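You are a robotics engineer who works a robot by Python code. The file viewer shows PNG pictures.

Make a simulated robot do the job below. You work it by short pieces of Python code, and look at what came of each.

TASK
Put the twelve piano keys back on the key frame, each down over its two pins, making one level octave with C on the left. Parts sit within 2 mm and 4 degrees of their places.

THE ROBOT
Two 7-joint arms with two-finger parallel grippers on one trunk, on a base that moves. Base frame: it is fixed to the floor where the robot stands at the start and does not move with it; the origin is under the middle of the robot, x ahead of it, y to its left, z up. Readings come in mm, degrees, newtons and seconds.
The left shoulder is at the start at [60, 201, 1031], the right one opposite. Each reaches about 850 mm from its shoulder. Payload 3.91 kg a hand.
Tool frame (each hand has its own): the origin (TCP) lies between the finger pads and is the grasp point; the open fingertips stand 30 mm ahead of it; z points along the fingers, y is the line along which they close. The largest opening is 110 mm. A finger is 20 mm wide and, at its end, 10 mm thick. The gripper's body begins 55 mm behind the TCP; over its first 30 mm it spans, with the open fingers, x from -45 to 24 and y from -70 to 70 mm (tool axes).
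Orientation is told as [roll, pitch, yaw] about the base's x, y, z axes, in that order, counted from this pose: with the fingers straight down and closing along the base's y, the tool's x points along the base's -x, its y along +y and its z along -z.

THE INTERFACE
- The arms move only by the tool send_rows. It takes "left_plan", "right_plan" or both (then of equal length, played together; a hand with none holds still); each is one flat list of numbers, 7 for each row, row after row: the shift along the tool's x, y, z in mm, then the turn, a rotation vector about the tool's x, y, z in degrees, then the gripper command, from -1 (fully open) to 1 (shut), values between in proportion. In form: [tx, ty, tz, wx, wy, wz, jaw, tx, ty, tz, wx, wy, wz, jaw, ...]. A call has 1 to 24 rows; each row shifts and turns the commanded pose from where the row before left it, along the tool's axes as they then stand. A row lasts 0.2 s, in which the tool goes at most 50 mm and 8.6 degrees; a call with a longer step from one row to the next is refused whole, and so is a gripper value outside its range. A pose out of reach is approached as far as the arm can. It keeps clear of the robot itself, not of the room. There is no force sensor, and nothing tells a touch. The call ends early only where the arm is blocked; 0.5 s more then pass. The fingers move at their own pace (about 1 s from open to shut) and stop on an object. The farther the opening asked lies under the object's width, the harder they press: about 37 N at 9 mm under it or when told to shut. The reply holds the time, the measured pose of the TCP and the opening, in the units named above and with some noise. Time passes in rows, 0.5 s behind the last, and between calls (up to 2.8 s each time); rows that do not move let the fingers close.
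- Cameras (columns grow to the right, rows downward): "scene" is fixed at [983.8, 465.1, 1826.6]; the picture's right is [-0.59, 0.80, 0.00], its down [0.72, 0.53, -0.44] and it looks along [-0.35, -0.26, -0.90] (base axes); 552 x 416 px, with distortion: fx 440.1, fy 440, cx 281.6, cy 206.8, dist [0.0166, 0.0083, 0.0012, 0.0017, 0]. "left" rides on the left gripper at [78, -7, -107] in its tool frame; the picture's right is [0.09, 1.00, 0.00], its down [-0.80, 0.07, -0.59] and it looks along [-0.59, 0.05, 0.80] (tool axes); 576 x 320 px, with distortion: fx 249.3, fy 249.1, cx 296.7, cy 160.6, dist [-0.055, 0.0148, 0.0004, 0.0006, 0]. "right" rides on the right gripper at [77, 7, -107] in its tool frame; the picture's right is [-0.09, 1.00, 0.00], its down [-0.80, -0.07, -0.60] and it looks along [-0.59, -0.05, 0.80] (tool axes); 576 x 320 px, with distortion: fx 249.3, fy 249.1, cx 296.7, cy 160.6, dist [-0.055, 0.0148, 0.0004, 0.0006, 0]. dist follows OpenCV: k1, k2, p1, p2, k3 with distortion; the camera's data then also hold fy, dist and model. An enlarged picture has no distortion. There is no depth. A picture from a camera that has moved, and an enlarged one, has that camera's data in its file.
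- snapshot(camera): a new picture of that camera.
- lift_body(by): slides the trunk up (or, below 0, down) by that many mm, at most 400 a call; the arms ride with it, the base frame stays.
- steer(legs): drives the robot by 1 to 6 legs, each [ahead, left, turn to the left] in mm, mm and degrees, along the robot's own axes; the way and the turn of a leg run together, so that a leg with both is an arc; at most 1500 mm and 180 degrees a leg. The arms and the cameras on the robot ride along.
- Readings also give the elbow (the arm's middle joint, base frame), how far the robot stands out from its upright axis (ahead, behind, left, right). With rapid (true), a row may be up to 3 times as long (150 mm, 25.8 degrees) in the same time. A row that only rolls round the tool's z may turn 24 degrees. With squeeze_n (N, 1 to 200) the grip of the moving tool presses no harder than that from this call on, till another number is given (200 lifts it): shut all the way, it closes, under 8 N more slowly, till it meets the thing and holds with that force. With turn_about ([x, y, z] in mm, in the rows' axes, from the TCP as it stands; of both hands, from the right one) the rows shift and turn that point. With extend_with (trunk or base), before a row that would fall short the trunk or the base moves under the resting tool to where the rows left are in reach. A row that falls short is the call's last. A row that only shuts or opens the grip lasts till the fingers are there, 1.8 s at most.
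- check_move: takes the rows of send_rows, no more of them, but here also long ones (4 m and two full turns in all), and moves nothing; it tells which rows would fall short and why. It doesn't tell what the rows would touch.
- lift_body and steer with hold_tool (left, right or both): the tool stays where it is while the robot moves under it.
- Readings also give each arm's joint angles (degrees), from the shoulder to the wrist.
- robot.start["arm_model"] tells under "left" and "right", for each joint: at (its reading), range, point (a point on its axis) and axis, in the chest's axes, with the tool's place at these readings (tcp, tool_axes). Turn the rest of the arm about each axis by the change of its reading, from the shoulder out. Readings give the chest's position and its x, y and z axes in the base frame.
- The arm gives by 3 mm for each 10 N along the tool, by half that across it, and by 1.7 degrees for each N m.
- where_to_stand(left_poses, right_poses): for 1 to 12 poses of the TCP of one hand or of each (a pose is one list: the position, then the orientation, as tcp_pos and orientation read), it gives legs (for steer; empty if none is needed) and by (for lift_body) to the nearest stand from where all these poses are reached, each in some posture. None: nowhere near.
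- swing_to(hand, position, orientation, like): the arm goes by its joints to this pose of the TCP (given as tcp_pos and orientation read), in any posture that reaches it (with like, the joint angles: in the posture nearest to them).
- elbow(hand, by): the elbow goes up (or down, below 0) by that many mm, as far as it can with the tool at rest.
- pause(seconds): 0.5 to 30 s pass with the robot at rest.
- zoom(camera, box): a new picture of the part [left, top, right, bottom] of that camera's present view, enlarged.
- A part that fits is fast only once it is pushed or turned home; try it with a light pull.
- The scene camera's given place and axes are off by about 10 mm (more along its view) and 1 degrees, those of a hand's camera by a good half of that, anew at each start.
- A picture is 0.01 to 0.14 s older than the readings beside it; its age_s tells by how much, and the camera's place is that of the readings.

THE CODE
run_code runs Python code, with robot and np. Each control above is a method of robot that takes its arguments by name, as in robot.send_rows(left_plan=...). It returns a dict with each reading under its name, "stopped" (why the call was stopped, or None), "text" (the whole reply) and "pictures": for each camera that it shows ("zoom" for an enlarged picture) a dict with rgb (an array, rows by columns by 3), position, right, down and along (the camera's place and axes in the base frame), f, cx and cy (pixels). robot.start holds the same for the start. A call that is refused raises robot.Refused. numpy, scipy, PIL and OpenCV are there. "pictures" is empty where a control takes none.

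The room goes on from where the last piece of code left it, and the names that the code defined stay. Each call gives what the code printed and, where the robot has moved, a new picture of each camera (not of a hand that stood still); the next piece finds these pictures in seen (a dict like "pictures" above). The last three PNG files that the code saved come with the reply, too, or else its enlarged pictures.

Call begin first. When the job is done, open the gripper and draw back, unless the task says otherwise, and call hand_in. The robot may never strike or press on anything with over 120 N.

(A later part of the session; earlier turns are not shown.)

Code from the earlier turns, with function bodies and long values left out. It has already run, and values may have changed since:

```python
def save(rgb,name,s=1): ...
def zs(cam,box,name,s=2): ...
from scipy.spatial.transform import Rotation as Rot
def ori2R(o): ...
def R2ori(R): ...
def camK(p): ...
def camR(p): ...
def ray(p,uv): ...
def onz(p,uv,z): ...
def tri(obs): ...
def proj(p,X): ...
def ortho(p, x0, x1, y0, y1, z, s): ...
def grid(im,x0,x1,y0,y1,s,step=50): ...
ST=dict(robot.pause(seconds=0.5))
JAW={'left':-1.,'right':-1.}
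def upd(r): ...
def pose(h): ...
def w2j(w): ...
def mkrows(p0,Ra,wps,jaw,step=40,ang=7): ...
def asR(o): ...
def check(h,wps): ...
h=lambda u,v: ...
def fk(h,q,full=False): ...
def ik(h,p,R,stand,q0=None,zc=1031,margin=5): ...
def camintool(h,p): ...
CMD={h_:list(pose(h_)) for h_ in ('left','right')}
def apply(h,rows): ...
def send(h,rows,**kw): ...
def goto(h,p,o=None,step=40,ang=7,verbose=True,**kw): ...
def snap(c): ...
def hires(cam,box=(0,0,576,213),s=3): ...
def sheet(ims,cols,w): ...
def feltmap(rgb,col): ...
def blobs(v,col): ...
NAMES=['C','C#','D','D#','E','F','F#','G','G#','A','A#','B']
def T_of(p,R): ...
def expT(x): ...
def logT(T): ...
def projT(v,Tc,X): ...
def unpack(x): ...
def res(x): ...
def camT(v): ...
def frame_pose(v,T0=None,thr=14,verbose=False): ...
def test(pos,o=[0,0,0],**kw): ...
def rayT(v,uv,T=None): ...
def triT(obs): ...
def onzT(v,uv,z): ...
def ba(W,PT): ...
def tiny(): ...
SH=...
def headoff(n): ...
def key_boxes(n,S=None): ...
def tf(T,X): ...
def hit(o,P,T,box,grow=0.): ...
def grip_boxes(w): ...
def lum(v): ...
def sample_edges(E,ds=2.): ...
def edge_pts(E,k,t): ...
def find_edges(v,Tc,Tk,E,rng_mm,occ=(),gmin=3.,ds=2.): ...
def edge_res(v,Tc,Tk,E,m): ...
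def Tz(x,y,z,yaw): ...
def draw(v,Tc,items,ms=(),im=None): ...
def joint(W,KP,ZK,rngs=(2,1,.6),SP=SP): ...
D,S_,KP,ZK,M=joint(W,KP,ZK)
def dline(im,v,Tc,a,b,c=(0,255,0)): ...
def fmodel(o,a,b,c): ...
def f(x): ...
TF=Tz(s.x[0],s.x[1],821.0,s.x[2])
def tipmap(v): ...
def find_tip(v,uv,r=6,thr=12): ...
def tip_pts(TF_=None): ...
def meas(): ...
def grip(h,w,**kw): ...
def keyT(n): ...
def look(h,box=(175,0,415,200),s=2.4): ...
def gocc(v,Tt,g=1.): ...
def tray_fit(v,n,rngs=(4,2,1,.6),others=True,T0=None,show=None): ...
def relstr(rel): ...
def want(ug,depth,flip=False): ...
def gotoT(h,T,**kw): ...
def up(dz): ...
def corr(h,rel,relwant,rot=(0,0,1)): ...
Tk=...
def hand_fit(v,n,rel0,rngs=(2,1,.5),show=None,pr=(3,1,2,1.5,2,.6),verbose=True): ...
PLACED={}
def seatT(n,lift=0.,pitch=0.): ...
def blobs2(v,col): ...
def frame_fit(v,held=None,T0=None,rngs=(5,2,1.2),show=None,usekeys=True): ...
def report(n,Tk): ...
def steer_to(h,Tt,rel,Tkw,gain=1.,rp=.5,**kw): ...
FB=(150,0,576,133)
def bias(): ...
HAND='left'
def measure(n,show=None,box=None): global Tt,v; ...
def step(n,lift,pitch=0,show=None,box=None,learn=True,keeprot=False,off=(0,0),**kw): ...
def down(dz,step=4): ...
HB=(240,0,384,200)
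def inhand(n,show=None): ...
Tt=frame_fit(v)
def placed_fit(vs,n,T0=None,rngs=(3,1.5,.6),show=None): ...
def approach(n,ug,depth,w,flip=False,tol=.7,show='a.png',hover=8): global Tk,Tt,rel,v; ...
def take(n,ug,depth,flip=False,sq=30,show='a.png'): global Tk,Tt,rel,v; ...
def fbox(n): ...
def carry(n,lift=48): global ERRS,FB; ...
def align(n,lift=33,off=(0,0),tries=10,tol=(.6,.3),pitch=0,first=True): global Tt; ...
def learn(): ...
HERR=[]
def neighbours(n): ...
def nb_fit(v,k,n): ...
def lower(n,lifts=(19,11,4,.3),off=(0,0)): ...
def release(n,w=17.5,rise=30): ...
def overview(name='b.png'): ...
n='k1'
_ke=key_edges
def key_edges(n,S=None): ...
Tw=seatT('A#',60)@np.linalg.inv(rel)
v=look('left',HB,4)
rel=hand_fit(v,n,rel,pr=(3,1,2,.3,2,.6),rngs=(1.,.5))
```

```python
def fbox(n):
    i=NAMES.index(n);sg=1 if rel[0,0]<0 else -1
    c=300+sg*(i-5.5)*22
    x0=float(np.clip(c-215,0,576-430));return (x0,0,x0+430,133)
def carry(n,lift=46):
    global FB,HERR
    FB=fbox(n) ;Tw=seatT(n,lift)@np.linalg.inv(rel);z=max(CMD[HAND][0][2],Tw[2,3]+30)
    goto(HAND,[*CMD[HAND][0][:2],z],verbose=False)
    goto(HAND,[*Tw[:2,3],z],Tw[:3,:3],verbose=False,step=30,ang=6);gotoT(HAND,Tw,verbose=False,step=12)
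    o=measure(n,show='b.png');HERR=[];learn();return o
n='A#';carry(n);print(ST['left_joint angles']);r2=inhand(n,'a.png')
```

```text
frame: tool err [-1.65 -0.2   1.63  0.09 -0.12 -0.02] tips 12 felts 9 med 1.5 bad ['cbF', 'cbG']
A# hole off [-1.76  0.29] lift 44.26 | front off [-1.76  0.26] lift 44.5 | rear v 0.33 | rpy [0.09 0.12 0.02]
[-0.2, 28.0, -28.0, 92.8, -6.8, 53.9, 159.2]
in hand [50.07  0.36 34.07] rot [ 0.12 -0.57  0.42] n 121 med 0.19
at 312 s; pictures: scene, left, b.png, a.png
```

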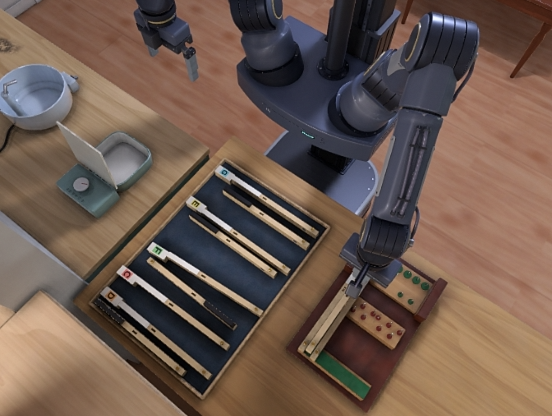

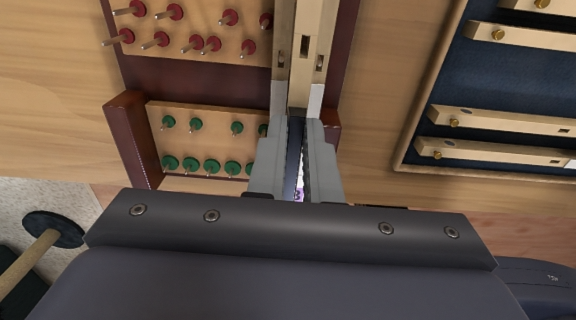

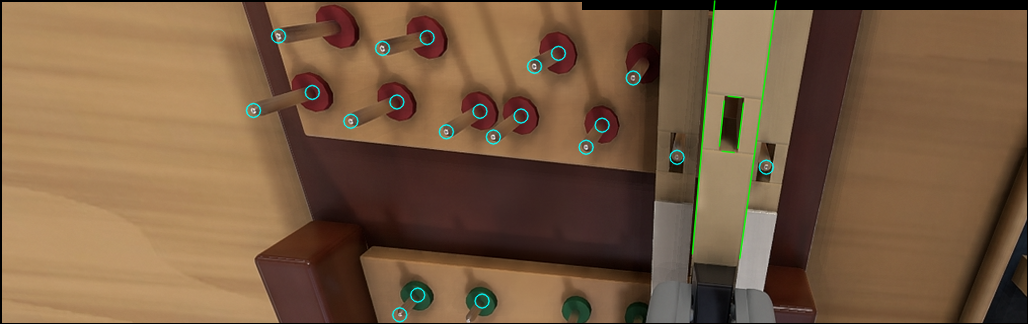

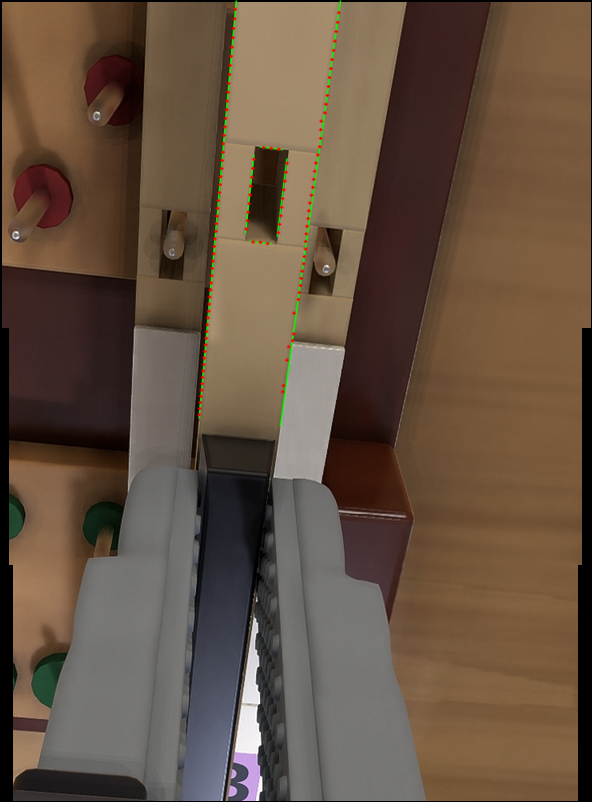

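```python
FB=(20,0,450,133)
o=align(n,33,off=(0,0),tol=(.6,.35))
if o is not None:
    down(o[1]-26,step=10);o=measure(n,show='b.png');learn()
    v2=look('left',(255,0,351,100),6);save(v2['rgb'],'a.png')
```

```text
A# hole off [-1.76  0.29] lift 44.26 | front off [-1.76  0.26] lift 44.5 | rear v 0.33 | rpy [0.09 0.12 0.02]
frame: tool err [-0.36 -0.21  1.08  0.09 -0.72  0.04] tips 11 felts 8 med 0.79 bad []
A# hole off [ 0.7  -0.04] lift 33.03 | front off [0.71 0.03] lift 34.3 | rear v -0.13 | rpy [ 0.09  0.72 -0.04]
frame: tool err [ 0.09 -0.26  0.99  0.05 -0.75  0.02] tips 11 felts 8 med 0.75 bad []
A# hole off [0.72 0.01] lift 33.09 | front off [0.73 0.05] lift 34.4 | rear v -0.06 | rpy [ 0.04  0.75 -0.03]
frame: tool err [ 0.32 -0.11  1.24  0.21 -0.7   0.06] tips 11 felts 8 med 0.74 bad []
A# hole off [ 0.65 -0.02] lift 32.83 | front off [0.66 0.08] lift 34.1 | rear v -0.17 | rpy [ 0.2   0.71 -0.06]
frame: tool err [ 0.09 -0.41  1.1   0.08 -0.71 -0.  ] tips 11 felts 8 med 0.73 bad []
A# hole off [0.16 0.22] lift 33.03 | front off [0.17 0.21] lift 34.3 | rear v 0.22 | rpy [0.08 0.71 0.  ]
frame: tool err [-0.07  0.3   0.64  0.08 -0.69  0.03] tips 11 felts 8 med 0.71 bad []
A# hole off [ 0.03 -0.52] lift 26.48 | front off [ 0.03 -0.46] lift 27.7 | rear v -0.62 | rpy [ 0.07  0.69 -0.04]
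at 317 s; pictures: scene, left, b.png, a.png
```

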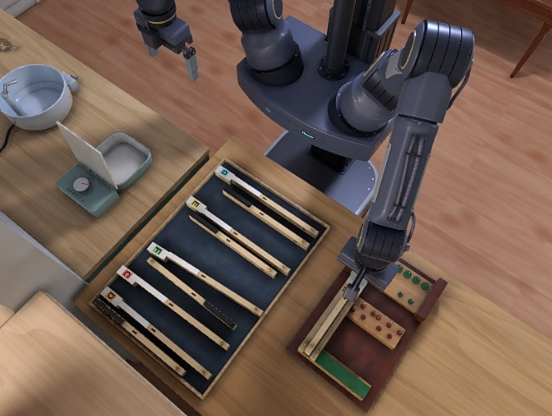

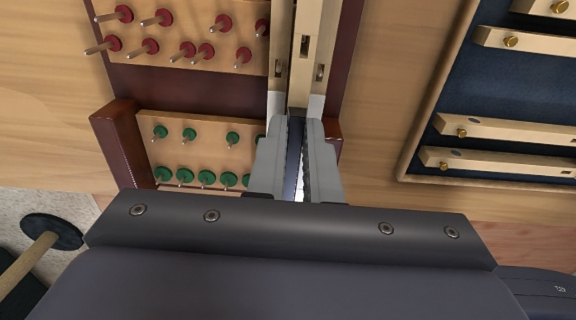

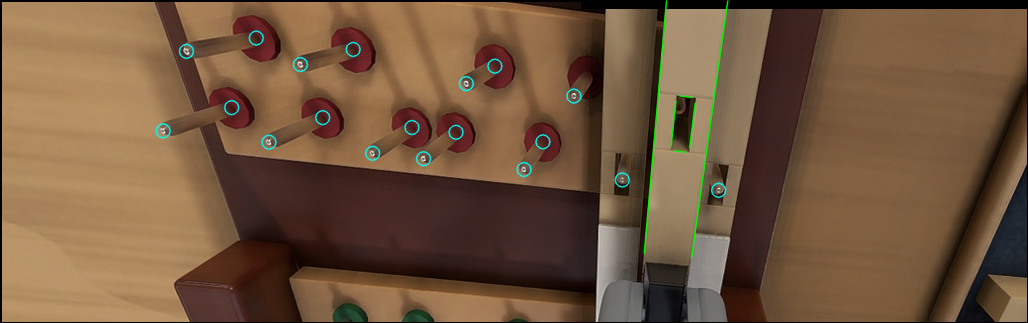

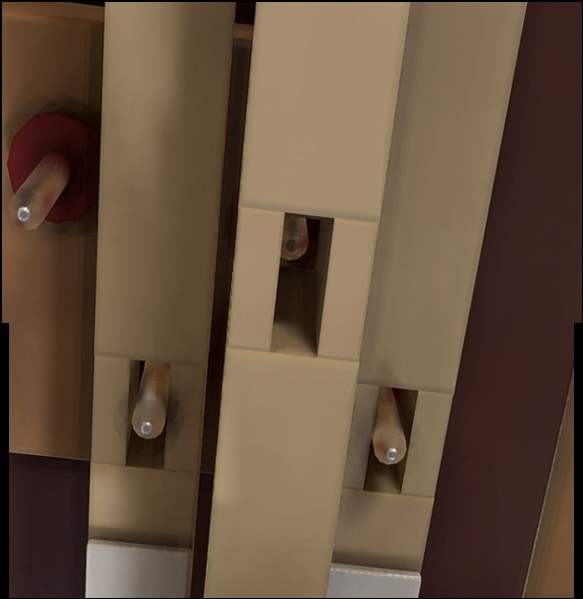

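```python
goto(HAND,CMD[HAND][0]+[0,.5,0],verbose=False);o=measure(n)
z1=robot.zoom(camera='scene',box=[285,305,377,374])['pictures']['zoom']['rgb']
goto(HAND,CMD[HAND][0]+[0,-.4*o[0][1],17-o[1]],verbose=False,step=4);o=measure(n);r2=inhand(n)
z2=robot.zoom(camera='scene',box=[285,305,377,374])['pictures']['zoom']['rgb']
save(np.hstack([z1,z2]),'b.png',1.3);v2=look('left',(255,0,351,130),6);save(v2['rgb'],'a.png')
```

```text
frame: tool err [-0.52  0.24  1.47  0.04 -0.79  0.05] tips 11 felts 8 med 0.78 bad []
A# hole off [-0.52 -0.02] lift 25.56 | front off [-0.51  0.08] lift 26.9 | rear v -0.17 | rpy [ 0.04  0.79 -0.06]
frame: tool err [-0.41 -0.03  0.04  0.01 -0.81  0.02] tips 11 felts 8 med 0.67 bad []
A# hole off [-0.43  0.26] lift 18.42 | front off [-0.42  0.29] lift 19.8 | rear v 0.21 | rpy [ 0.    0.81 -0.02]
in hand [50.02  0.42 34.34] rot [ 0.12 -0.87  0.43] n 133 med 0.11
at 321 s; pictures: scene, left, b.png, a.png
```

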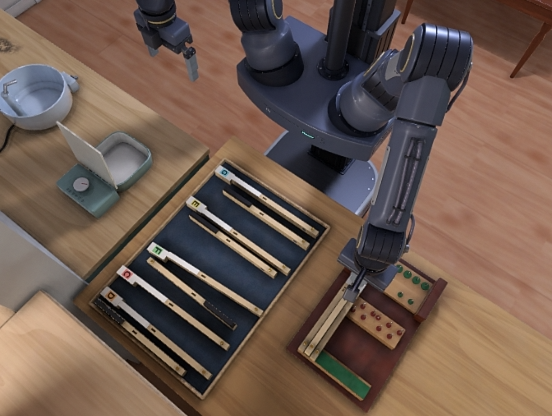

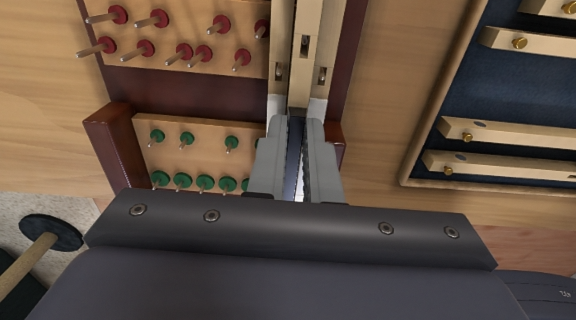

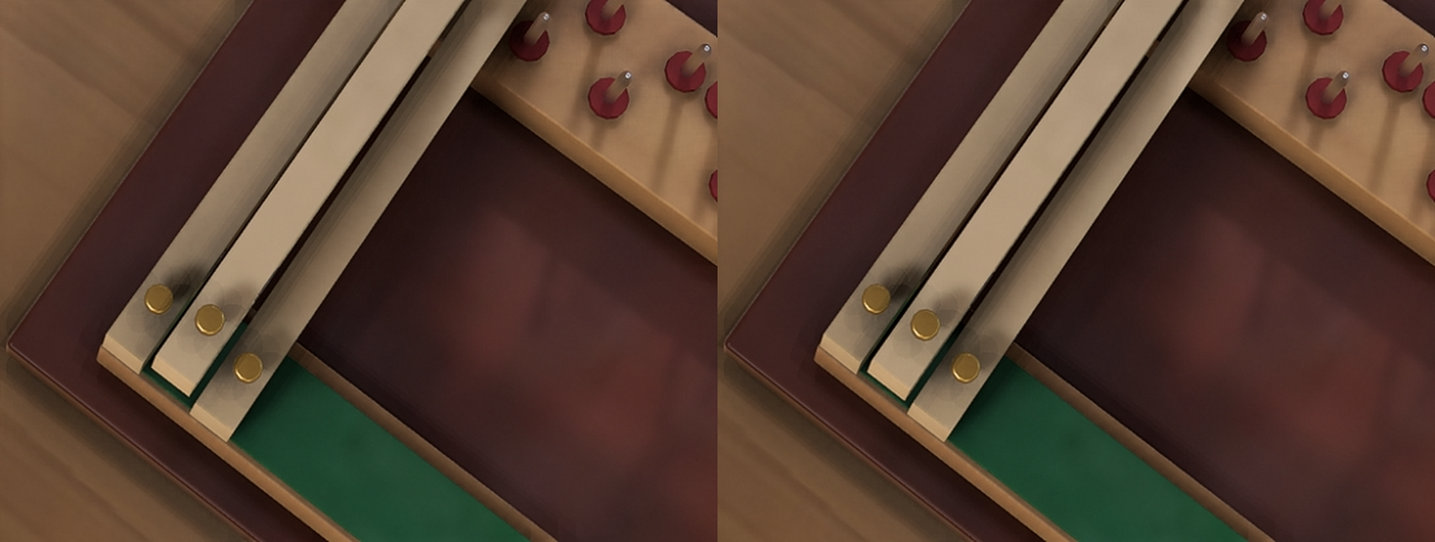

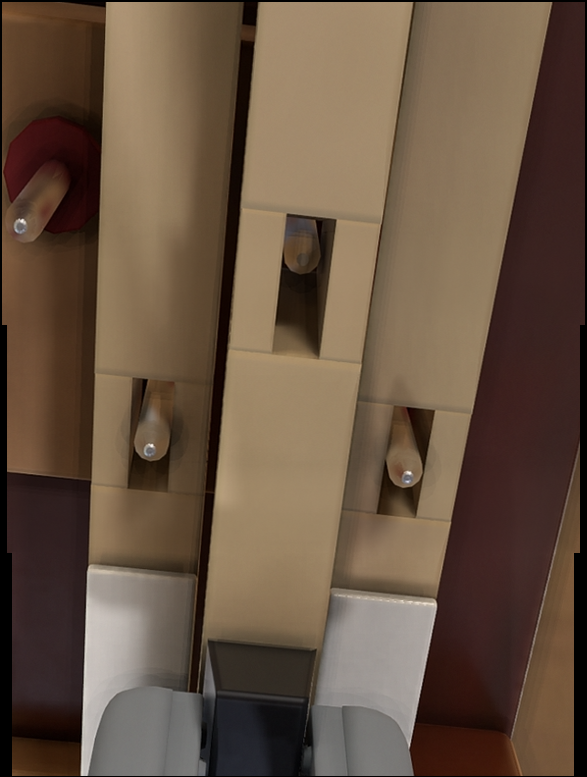

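```python
def tilt(dp):
    q=tf(T_of(*CMD[HAND])@rel,[0,0,-SH['H']]);dR=Rot.from_rotvec(TF[:3,1]*dp,degrees=True).as_matrix()
    goto(HAND,q+dR@(CMD[HAND][0]-q),dR@CMD[HAND][1],verbose=False)
tilt(-.5);o=measure(n)
for L_ in (9,3.5,1.0):
    e=np.clip(-o[0],-1,1)*.5
    goto(HAND,CMD[HAND][0]+[e[0],e[1],L_-o[1]],verbose=False,step=4);o=measure(n);r2=inhand(n)
    if o[1]>L_+2.6: print('caught');break
v2=look('left',(255,0,351,130),6);save(v2['rgb'],'a.png')
```

```text
frame: tool err [-0.39  0.51  0.71 -0.03 -0.85  0.04] tips 11 felts 8 med 0.62 bad []
A# hole off [-0.44 -0.34] lift 17.7 | front off [-0.44 -0.27] lift 18.3 | rear v -0.44 | rpy [-0.04  0.35 -0.04]
frame: tool err [-0.89 -0.13  0.3  -0.05 -0.81  0.09] tips 11 felts 8 med 0.79 bad []
A# hole off [-0.69  0.41] lift 9.44 | front off [-0.69  0.57] lift 10.0 | rear v 0.17 | rpy [-0.05  0.31 -0.09]
in hand [49.99  0.45 34.5 ] rot [ 0.12 -0.67  0.41] n 133 med 0.07
frame: tool err [-0.77  0.12  0.37 -0.03 -0.98  0.09] tips 12 felts 8 med 0.77 bad []
A# hole off [-0.39 -0.03] lift 3.28 | front off [-0.39  0.14] lift 4.1 | rear v -0.28 | rpy [-0.03  0.48 -0.1 ]
in hand [49.96  0.45 34.61] rot [ 0.11 -0.73  0.41] n 133 med 0.08
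frame: tool err [-0.83  0.46  0.53 -0.12 -1.04  0.03] tips 12 felts 8 med 0.91 bad ['tbA#']
A# hole off [-0.3  -0.39] lift 0.8 | front off [-0.3  -0.33] lift 1.7 | rear v -0.48 | rpy [-0.13  0.54 -0.03]
in hand [49.95  0.43 34.66] rot [ 0.11 -0.84  0.4 ] n 133 med 0.09
at 328 s; pictures: scene, left, a.png
```

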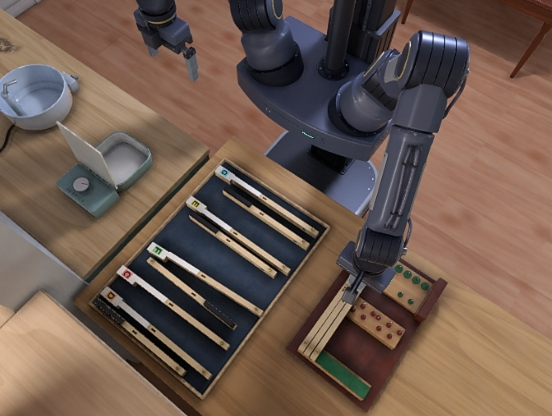

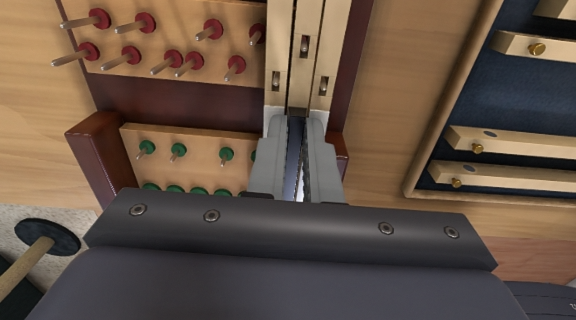

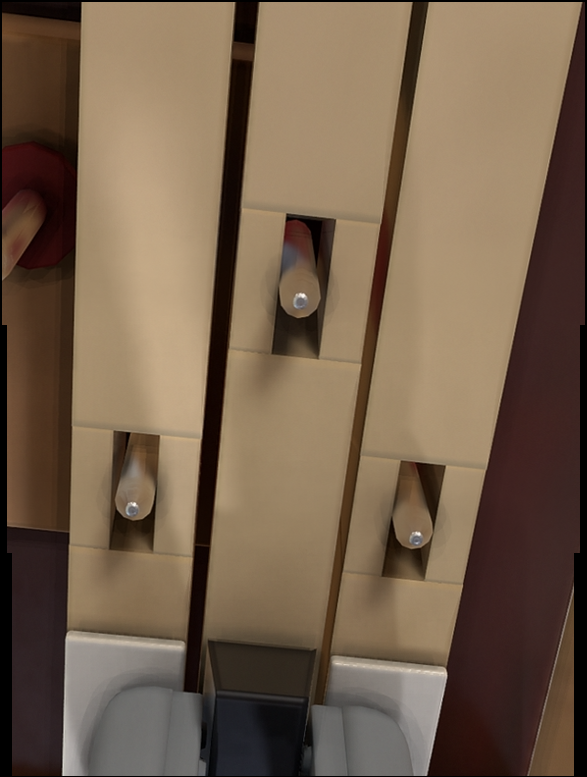

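```python
release(n,w=18)
n='G';approach(n,40,11,22,tol=1.);overview()
ok=take(n,40,11)
```

```text
open 18.1
open 22.1
tool err [-1.43  0.96 -0.    0.04  0.02  0.11] n 168 med 0.06 key in tool [41.42 -0.96 56.02] rot [-0.04 -0.02 -0.11]
tool err [-0.65  1.52  0.28  0.02  0.02  0.22] n 148 med 0.06 key in tool [39.22 -0.62 37.73] rot [-0.02 -0.02 -0.12]
tool err [-0.95  1.72  0.19  0.01  0.01  0.21] n 122 med 0.07 key in tool [39.52 -0.82 19.08] rot [-0.01 -0.01 -0.11]
grip 11.5
in hand [40.14  0.22 19.23] rot [ 0.11 -0.02  0.1 ] n 187 med 0.05
at 345 s; pictures: scene, left, b.png, a.png
```

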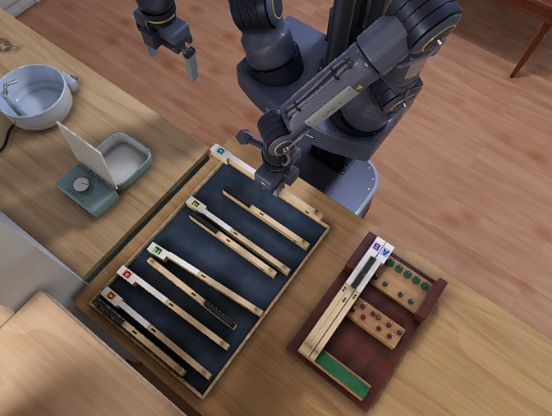

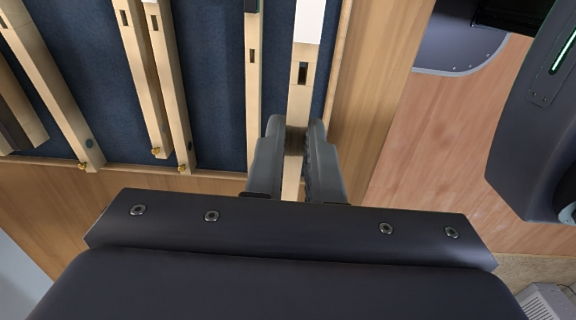

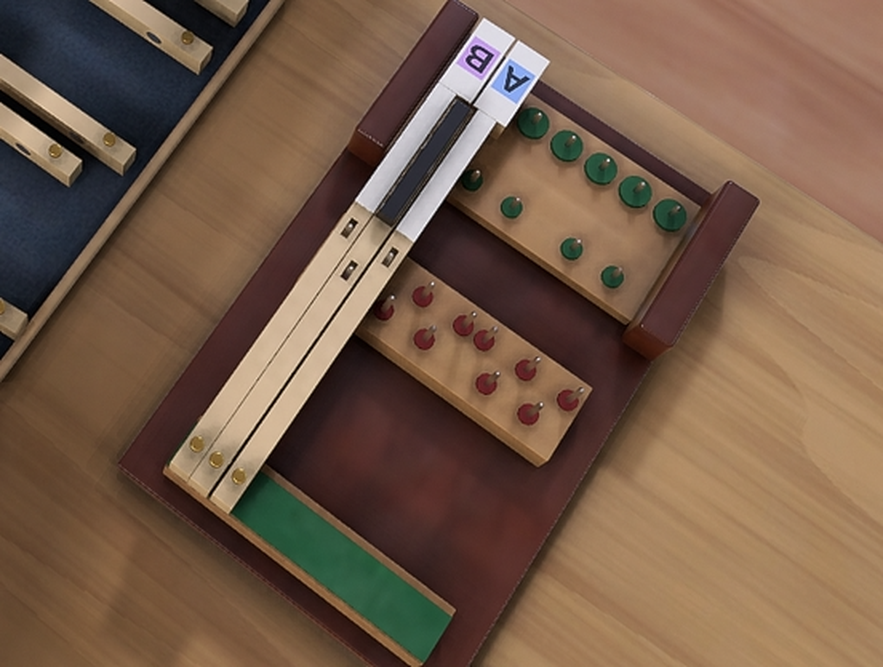

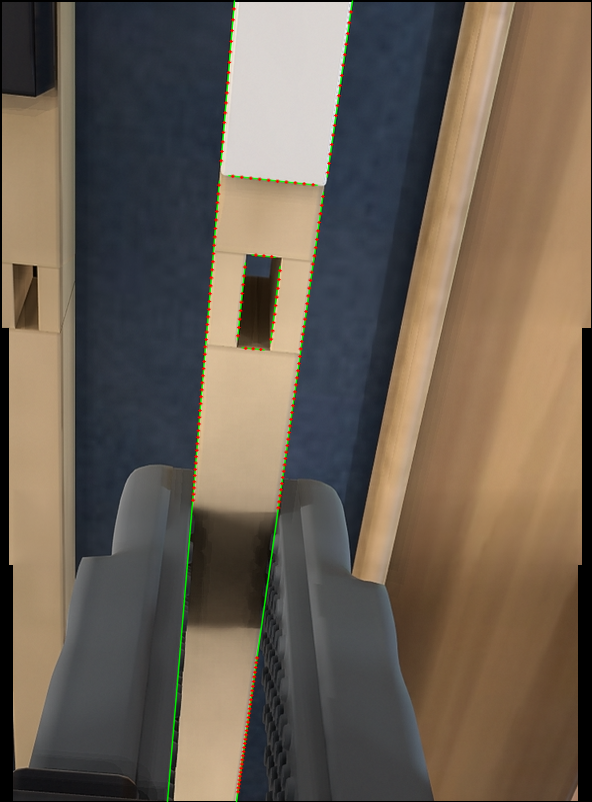

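```python
def engage(n,off=(0,0),tol=(.6,.35)):
    o=align(n,33,off=off,tol=tol)
    if o is None: return False
    down(o[1]-26.3,step=10);o=measure(n);learn()
    if o[1]>28.3: print('on the pin tip?');return False
    for i in range(3):
        if abs(o[0][1]-off[1])<.45: break
        e=np.clip(np.array(off)-o[0],-1,1)*.7;goto(HAND,CMD[HAND][0]+[e[0],e[1],0],verbose=False);o=measure(n)
    return True
def slotpic(name='a.png'): save(look(HAND,(255,0,351,130),6)['rgb'],name)
def lower(n,lifts=(18,10,3.5,.5),off=(0,0)):
    o=report(n,Tt@rel);r0=inhand(n)
    for L_ in lifts:
        e=np.clip(np.array(off)-o[0],-1,1)*.5
        goto(HAND,CMD[HAND][0]+[e[0],e[1],L_-o[1]],verbose=False,step=4);o=measure(n)
        r2=inhand(n);d=logT(np.linalg.inv(r0)@r2)
        if abs(d[4])>.8 or abs(d[2])>1.2 or o[1]>L_+2.6: print('CAUGHT?',d.round(2));return False
    return True
carry(n);rel=inhand(n)
ok=engage(n,off=(0,.2));slotpic()
if ok: ok=lower(n,off=(0,.2));slotpic('c.png')
```

```text
frame: tool err [ 0.98 -0.96  0.3   0.14 -0.06 -0.01] tips 11 felts 5 med 0.78 bad []
G hole off [-0.93 -1.07] lift 45.65 | front off [-0.93 -1.11] lift 45.5 | rear v -1.03 | rpy [-0.14 -0.06  0.01]
in hand [40.08  0.3  19.35] rot [0.12 0.01 0.23] n 189 med 0.09
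G hole off [-0.89 -0.99] lift 45.52 | front off [-0.89 -0.72] lift 45.5 | rear v -1.29 | rpy [-0.15 -0.03 -0.12]
frame: tool err [ 1.58 -0.4   0.79  0.2  -0.07  0.01] tips 11 felts 5 med 0.73 bad []
G hole off [-0.6   0.74] lift 32.5 | front off [-0.6   1.06] lift 32.4 | rear v 0.37 | rpy [-0.2  -0.04 -0.14]
frame: tool err [ 1.74 -0.26  0.15  0.18 -0.06  0.  ] tips 11 felts 5 med 0.84 bad []
G hole off [-0.42  0.57] lift 33.45 | front off [-0.42  0.87] lift 33.4 | rear v 0.23 | rpy [-0.19 -0.03 -0.13]
frame: tool err [ 1.67 -0.55  0.36  0.08 -0.15 -0.03] tips 11 felts 6 med 0.75 bad []
G hole off [-0.08  0.15] lift 32.97 | front off [-0.09  0.38] lift 32.7 | rear v -0.1 | rpy [-0.09 -0.12 -0.1 ]
frame: tool err [ 1.14 -0.76  1.21  0.18 -0.1  -0.01] tips 11 felts 6 med 0.67 bad []
G hole off [ 0.41 -0.11] lift 25.48 | front off [0.41 0.17] lift 25.3 | rear v -0.43 | rpy [-0.19 -0.07 -0.12]
G hole off [ 0.41 -0.11] lift 25.48 | front off [0.41 0.17] lift 25.3 | rear v -0.43 | rpy [-0.19 -0.07 -0.12]
in hand [40.07  0.35 19.43] rot [0.11 0.07 0.27] n 189 med 0.08
frame: tool err [ 0.89 -0.96  0.81  0.28 -0.13  0.  ] tips 11 felts 6 med 1.19 bad ['tbF']
G hole off [ 0.47 -0.22] lift 18.38 | front off [0.46 0.1 ] lift 18.2 | rear v -0.56 | rpy [-0.28 -0.1  -0.13]
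in hand [40.06  0.36 19.48] rot [0.11 0.1  0.28] n 188 med 0.09
frame: tool err [ 1.17 -0.55  0.95  0.29 -0.07 -0.09] tips 11 felts 6 med 0.7 bad ['tbF']
G hole off [-0.09  0.33] lift 9.9 | front off [-0.09  0.42] lift 9.8 | rear v 0.23 | rpy [-0.3  -0.04 -0.04]
in hand [40.05  0.37 19.68] rot [0.11 0.43 0.24] n 187 med 0.1
frame: tool err [ 0.29 -0.54  0.43  0.26 -0.02 -0.09] tips 12 felts 6 med 0.85 bad ['tbF']
G hole off [0.8  0.29] lift 4.05 | front off [0.8  0.37] lift 4.1 | rear v 0.2 | rpy [-0.27  0.01 -0.04]
in hand [40.03  0.36 19.64] rot [0.11 0.13 0.25] n 188 med 0.09
frame: tool err [ 0.35 -0.44  0.05  0.33 -0.02 -0.11] tips 12 felts 6 med 0.91 bad ['tbF']
G hole off [0.35 0.29] lift 0.89 | front off [0.35 0.34] lift 0.9 | rear v 0.24 | rpy [-0.33  0.01 -0.02]
in hand [40.03  0.34 19.58] rot [ 0.11 -0.03  0.26] n 187 med 0.09
at 365 s; pictures: scene, left, b.png, a.png, c.png
```

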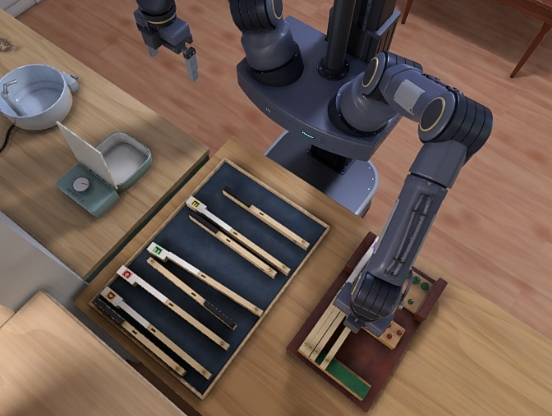

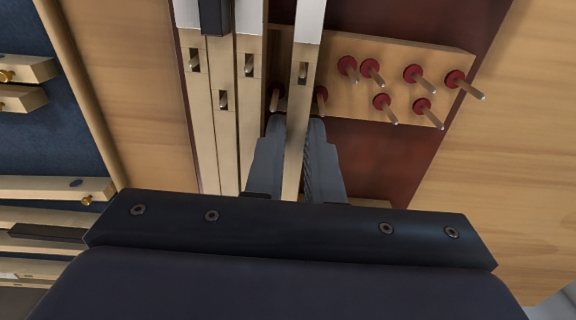

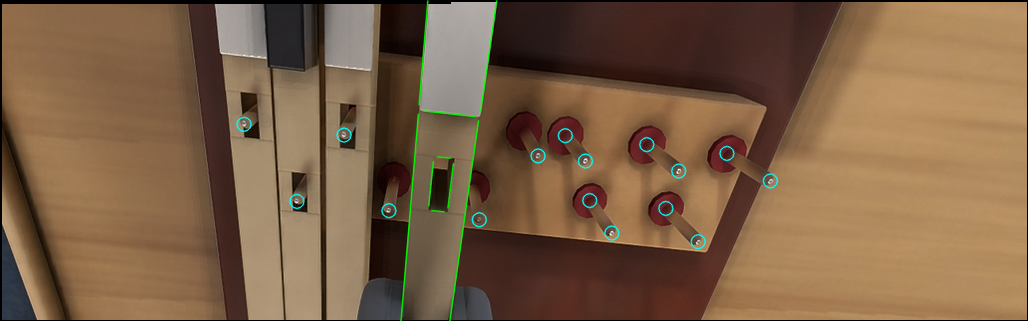

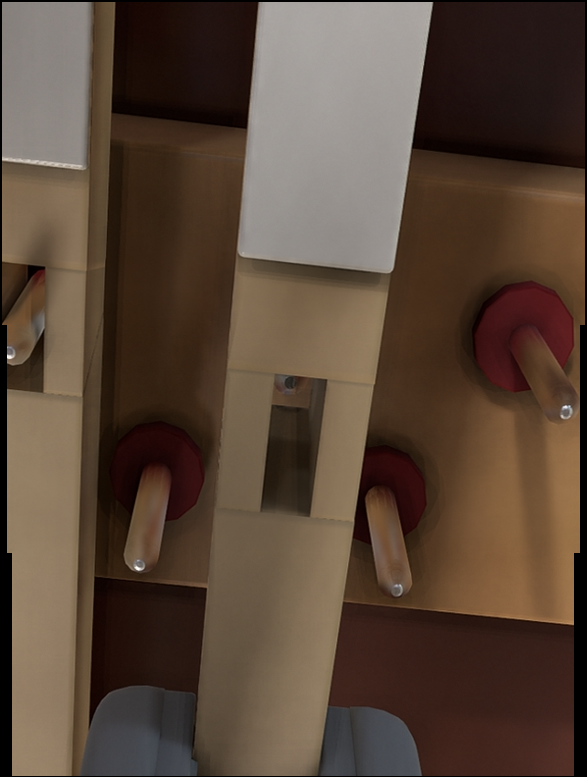

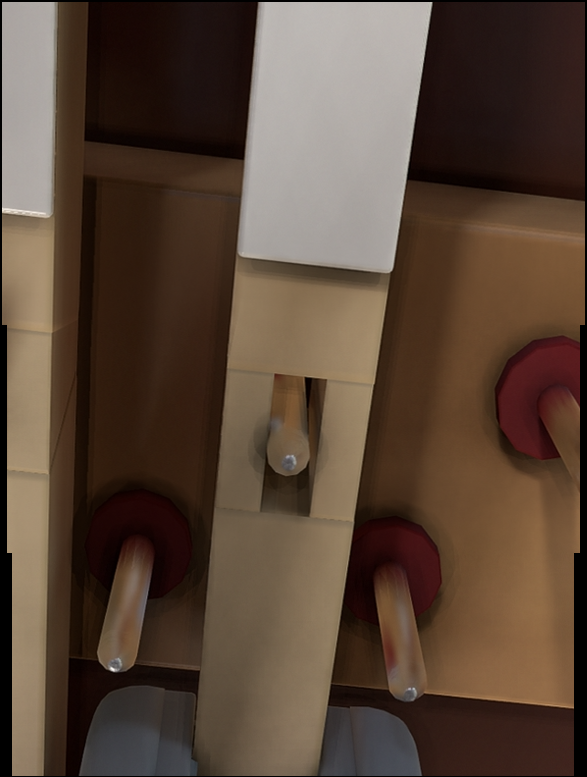

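```python
release(n)
YMID=45.   # tool yaws are unwrapped around this value
def uyaw(R):
    y=R2ori(R)[2];return (y-YMID+180)%360-180+YMID
def fly(p,R,step=30,ang=6):
    p0,Ra=CMD[HAND];y0,y1=uyaw(Ra),uyaw(R);p=np.array(p,float);wps=[]
    k=int(np.ceil(abs(y1-y0)/80)) or 1
    for i in range(1,k): wps.append((p0+(p-p0)*i/k,ori2R([0,0,y0+(y1-y0)*i/k])))
    wps.append((p,R));return send(HAND,mkrows(p0,Ra,wps,JAW[HAND],step,ang))
def approach(n,ug,depth,w,flip=False,tol=.7,show='a.png',hover=8):
    global Tt,Tk,rel,v
    Wn=want(ug,depth,flip);Tg=keyT(n)@np.linalg.inv(Wn)
    print('open',grip(HAND,w))
    z=max(CMD[HAND][0][2],930);goto(HAND,[*CMD[HAND][0][:2],z],verbose=False)
    fly([*Tg[:2,3],z],Tg[:3,:3],35,7);gotoT(HAND,up(depth+hover+18)@Tg,verbose=False,step=25)
    es=[];Wh=want(ug,-hover,flip)
    for i in range(7):
        v=look(HAND);Tt,Tk,rel=tray_fit(v,n,show=show)
        es.append(logT(np.linalg.inv(T_of(*CMD[HAND]))@Tt));e=np.array(es);wt=.75**np.arange(len(e))[::-1];b=wt@e/wt.sum()
        if i>0 and abs(rel[1,3])<tol and abs(rel[2,3]-Wh[2,3])<2.5: break
        gotoT(HAND,Tk@np.linalg.inv(Wh)@np.linalg.inv(expT(b*[1,1,1,0,0,1])),verbose=False,step=10)
    return b
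def carry(n,lift=46,via=None):
    global FB,HERR
    FB=fbox(n) ;Tw=seatT(n,lift)@np.linalg.inv(rel);z=max(CMD[HAND][0][2],Tw[2,3]+30)
    goto(HAND,[*CMD[HAND][0][:2],z],verbose=False)
    if via is not None: fly([*via[:2],z],ori2R([0,0,via[2]]))
    fly([*Tw[:2,3],z],Tw[:3,:3]);gotoT(HAND,Tw,verbose=False,step=12)
    o=measure(n,show='b.png');HERR=[];learn();return o
def take(n,ug,depth,flip=False,sq=30,show='a.png'):
    global Tt,Tk,rel,v
    Wn=want(ug,depth,flip)
    down(rel[2,3]-Wn[2,3],step=7)
    for i in range(3):
        v=look(HAND);Tt,Tk,rel=tray_fit(v,n);dz=rel[2,3]-Wn[2,3]
        if abs(dz)>5: print('not down');return False
        if abs(dz)<.8 and abs(rel[1,3])<1.2: break
        gotoT(HAND,T_of(*CMD[HAND])@T_of([0,.7*rel[1,3],.8*dz],np.eye(3)),verbose=False)
    print('grip',grip(HAND,0,squeeze_n=sq))
    rel=T_of([rel[0,3]+.4,.3,rel[2,3]-.2],Rot.from_rotvec([.1,.1,.3],degrees=True).as_matrix()@Wn[:3,:3])
    down(-12,step=6);down(-35,step=20)
    v=look(HAND,HB,4);rel=hand_fit(v,n,rel,show=show,pr=(3,1,2,.3,2,.6),rngs=(1.5,.8,.5))
    down(-55,step=25);KP.pop(n,None);return True
n='k3';approach(n,-50,-4.5,19,flip=True,hover=19,tol=1.,show='c.png');overview();print(ST['left_joint angles'])
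```

```text
open 17.6
open 18.9
tool err [ 0.59 -0.52  0.2   0.04 -0.01 -0.19] n 67 med 0.09 key in tool [49.38  0.73 66.8 ] rot [-0.04  0.01  0.21]
tool err [ 0.74 -0.32 -0.07  0.06 -0.01  0.07] n 67 med 0.1 key in tool [49.84 -0.38 49.26] rot [-0.06  0.01 -0.28]
[-5.4, 60.3, 24.5, 75.3, -45.5, 63.8, -43.8]
at 376 s; pictures: scene, left, c.png, b.png
```

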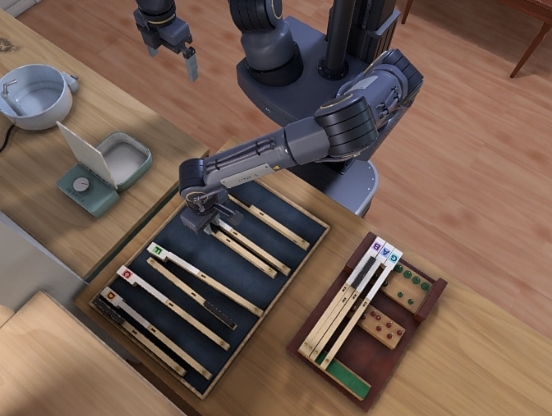

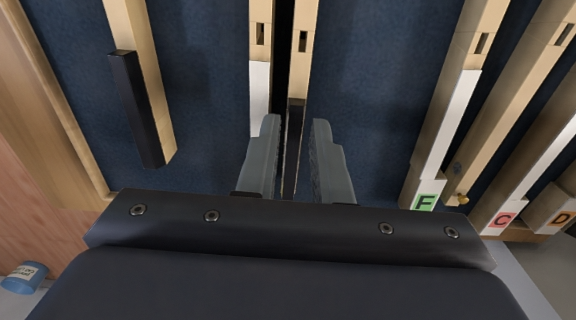

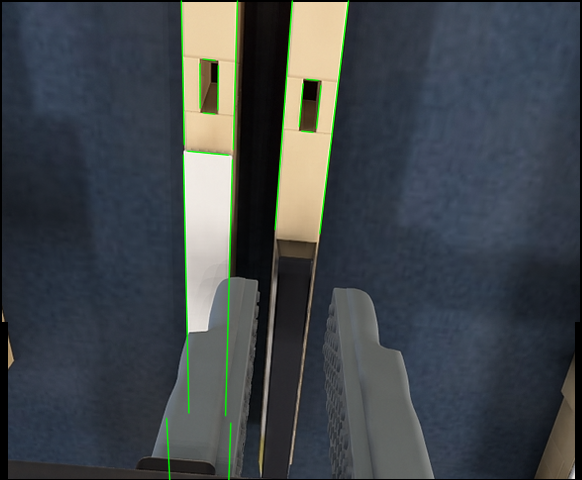

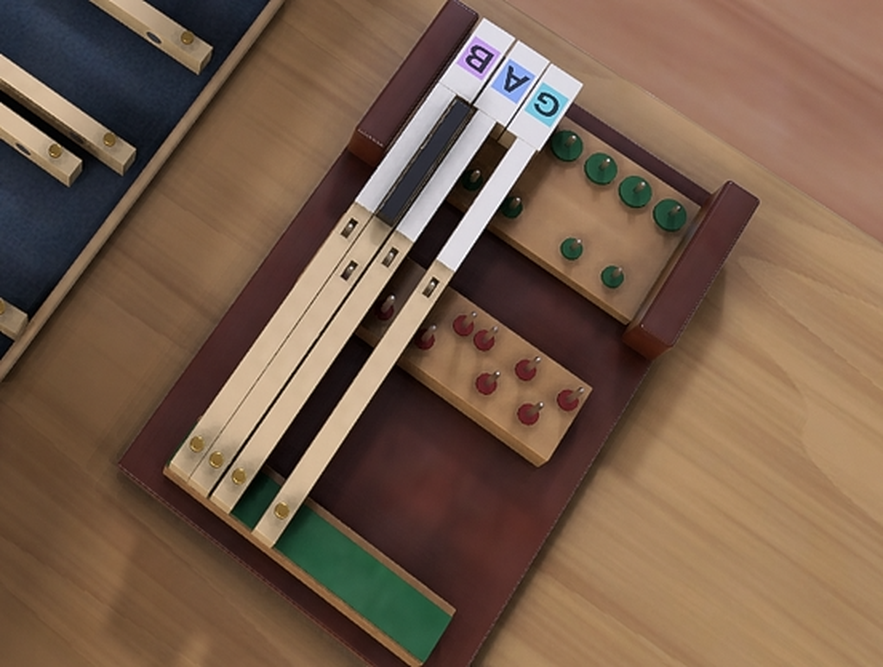

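```python
ok=take(n,-50,-4.5,flip=True)
if ok:
    n='G#';carry(n,via=(720,260,30));print(ST['left_joint angles']);r2=inhand(n)
    ok=engage(n);slotpic('c.png')
```

```text
tool err [ 1.32 -1.2  -0.13  0.07  0.01  0.03] n 52 med 0.11 key in tool [49.22  0.66 34.57] rot [-0.07 -0.01 -0.23]
grip 10.1
in hand [49.34  0.42 34.64] rot [ 0.1  -0.22  0.26] n 134 med 0.08
frame: tool err [ 0.75  0.39 -0.85 -0.08 -0.87  0.11] tips 11 felts 7 med 0.77 bad ['cfC#']
G# hole off [-0.11 -0.56] lift 46.11 | front off [-0.1  -0.36] lift 47.6 | rear v -0.86 | rpy [-0.08  0.87 -0.11]
[0.3, 29.9, -32.6, 88.7, -2.3, 56.1, 152.5]
in hand [49.23  0.55 35.27] rot [ 0.1  -0.86  0.41] n 116 med 0.23
G# hole off [-0.11 -0.56] lift 46.11 | front off [-0.1  -0.36] lift 47.6 | rear v -0.86 | rpy [-0.08  0.87 -0.11]
frame: tool err [ 0.49  0.35  0.17 -0.25 -0.93  0.13] tips 11 felts 6 med 0.75 bad []
G# hole off [-0.31 -0.16] lift 31.92 | front off [-0.31  0.07] lift 32.0 | rear v -0.5 | rpy [-0.26  0.07 -0.13]
frame: tool err [ 0.23 -0.27 -0.22 -0.26 -1.06  0.15] tips 11 felts 6 med 0.65 bad ['tbA#']
G# hole off [-0.7   0.44] lift 26.58 | front off [-0.7   0.72] lift 26.9 | rear v 0.02 | rpy [-0.26  0.19 -0.16]
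at 400 s; pictures: scene, left, a.png, b.png, c.png
```

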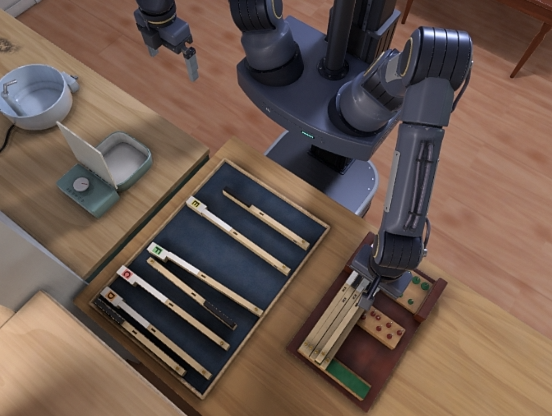

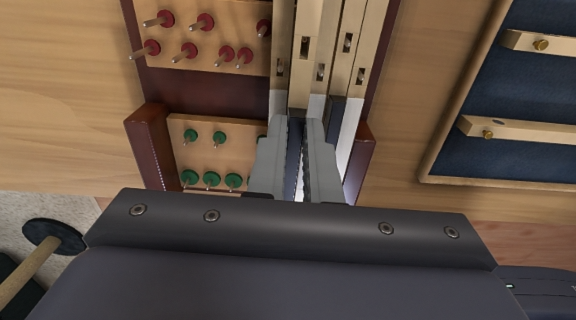

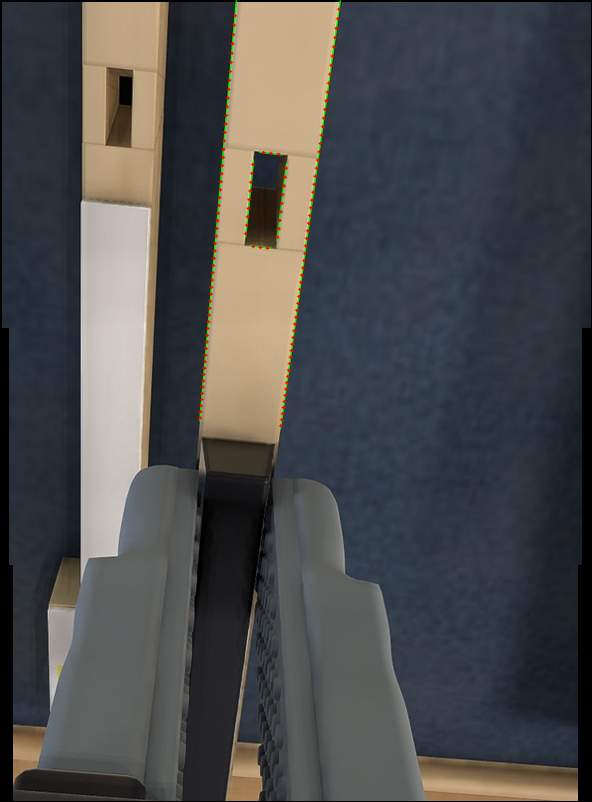

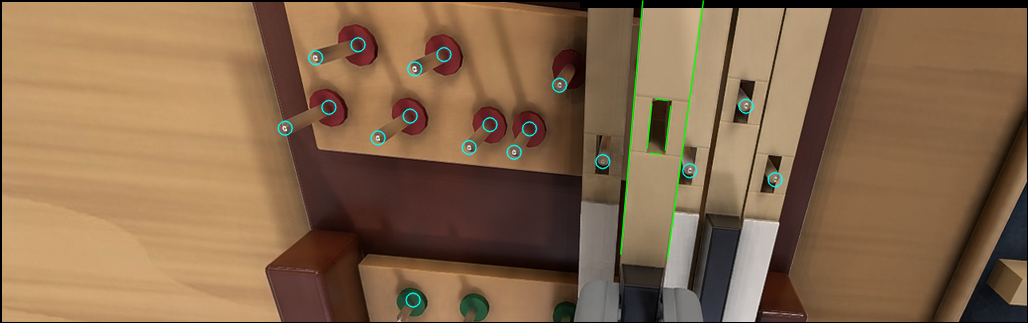

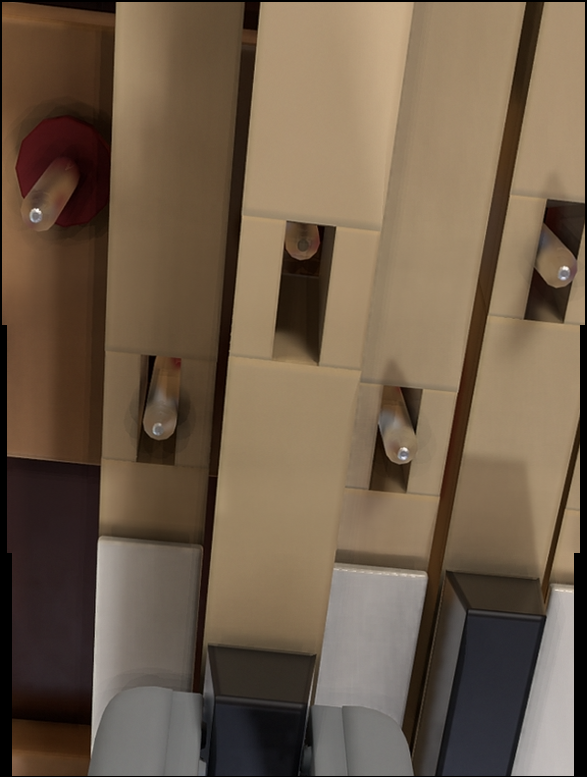

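```python
ok=lower(n,lifts=(18,10,3.5,.8),off=(0,-.1));slotpic('c.png');overview()
```

```text
G# hole off [-0.7   0.44] lift 26.58 | front off [-0.7   0.72] lift 26.9 | rear v 0.02 | rpy [-0.26  0.19 -0.16]
in hand [49.24  0.54 35.24] rot [ 0.11 -0.19  0.42] n 126 med 0.18
frame: tool err [ 0.35  0.48  0.58  0.03 -0.75  0.11] tips 11 felts 6 med 0.66 bad []
G# hole off [ 0.09 -0.26] lift 17.46 | front off [ 0.09 -0.06] lift 17.3 | rear v -0.56 | rpy [ 0.03 -0.11 -0.11]
in hand [49.29  0.5  35.  ] rot [ 0.1  -0.42  0.37] n 133 med 0.11
frame: tool err [-0.1   0.39  0.15 -0.1  -0.96  0.18] tips 11 felts 6 med 0.52 bad []
G# hole off [-0.62 -0.27] lift 10.24 | front off [-0.62  0.04] lift 10.4 | rear v -0.74 | rpy [-0.1   0.09 -0.18]
in hand [49.29  0.5  35.03] rot [ 0.1  -0.51  0.37] n 134 med 0.1
frame: tool err [ 0.46  0.15  0.06 -0.11 -1.    0.12] tips 12 felts 6 med 0.75 bad []
G# hole off [0.22 0.1 ] lift 3.57 | front off [0.22 0.31] lift 3.8 | rear v -0.23 | rpy [-0.11  0.13 -0.12]
in hand [49.32  0.5  34.8 ] rot [ 0.1  -0.32  0.37] n 134 med 0.08
frame: tool err [-0.25  0.33  0.32 -0.04 -1.04  0.14] tips 12 felts 6 med 0.61 bad ['tbG#', 'tbA#']
G# hole off [-0.63 -0.13] lift 0.49 | front off [-0.63  0.12] lift 0.8 | rear v -0.5 | rpy [-0.04  0.17 -0.14]
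in hand [49.33  0.51 34.78] rot [ 0.1  -0.32  0.38] n 134 med 0.09
at 408 s; pictures: scene, left, c.png, b.png
```

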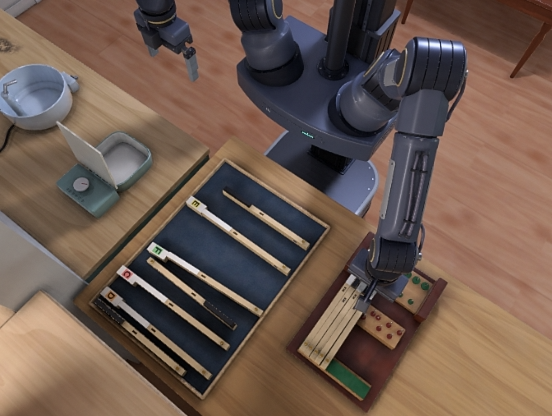

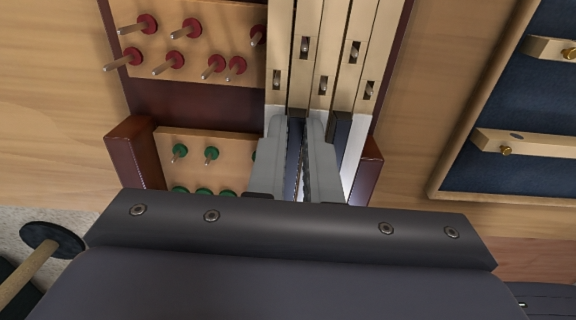

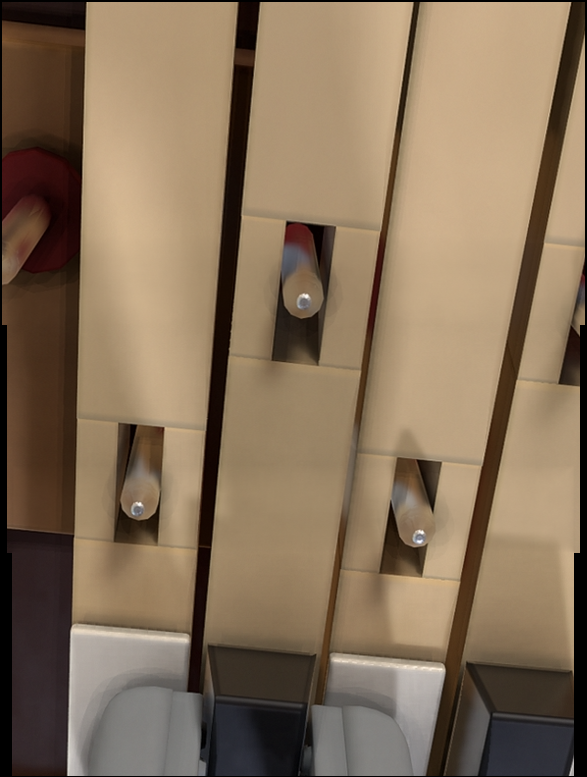

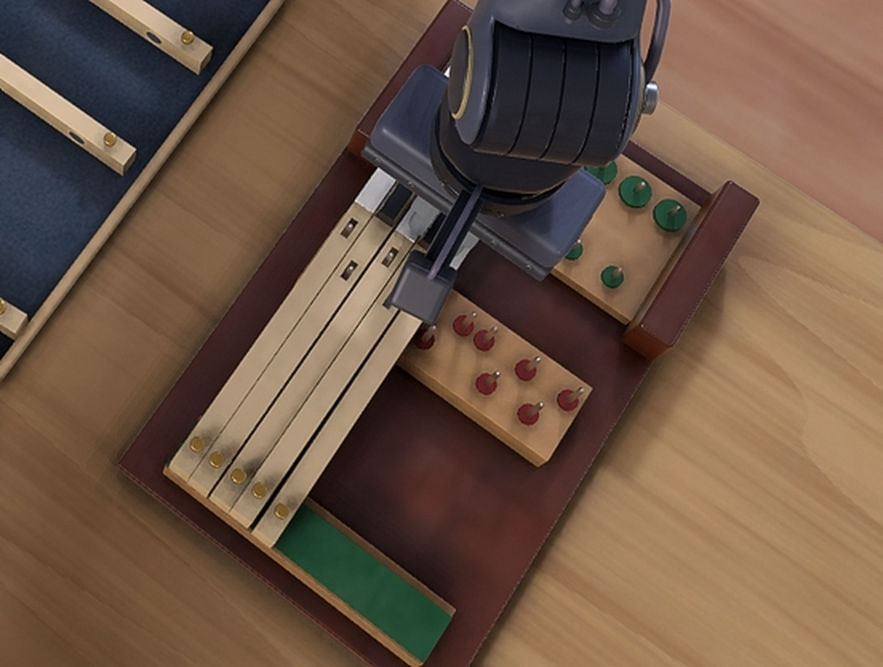

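```python
release(n,w=16)
n='F';Tg=keyT(n)@np.linalg.inv(want(40,11))
print(check('left',[([*Tg[:2,3],940],Tg[:3,:3]),(Tg[:3,3],Tg[:3,:3])]))
approach(n,40,11,22,tol=1.,show='c.png');overview();print(ST['left_joint angles'])
```

```text
open 16.0
every row is in reach
open 21.8
tool err [ 0.54  0.34  0.44 -0.01  0.03  0.03] n 166 med 0.05 key in tool [39.41 -0.38 55.58] rot [ 0.01 -0.03 -0.04]
tool err [ 0.97 -0.37  1.92  0.    0.03  0.06] n 147 med 0.08 key in tool [39.55  0.71 36.54] rot [-0.   -0.03 -0.04]
[-10.1, 67.7, -7.8, 48.9, -13.7, 67.0, 107.1]
at 419 s; pictures: scene, left, c.png, b.png
```

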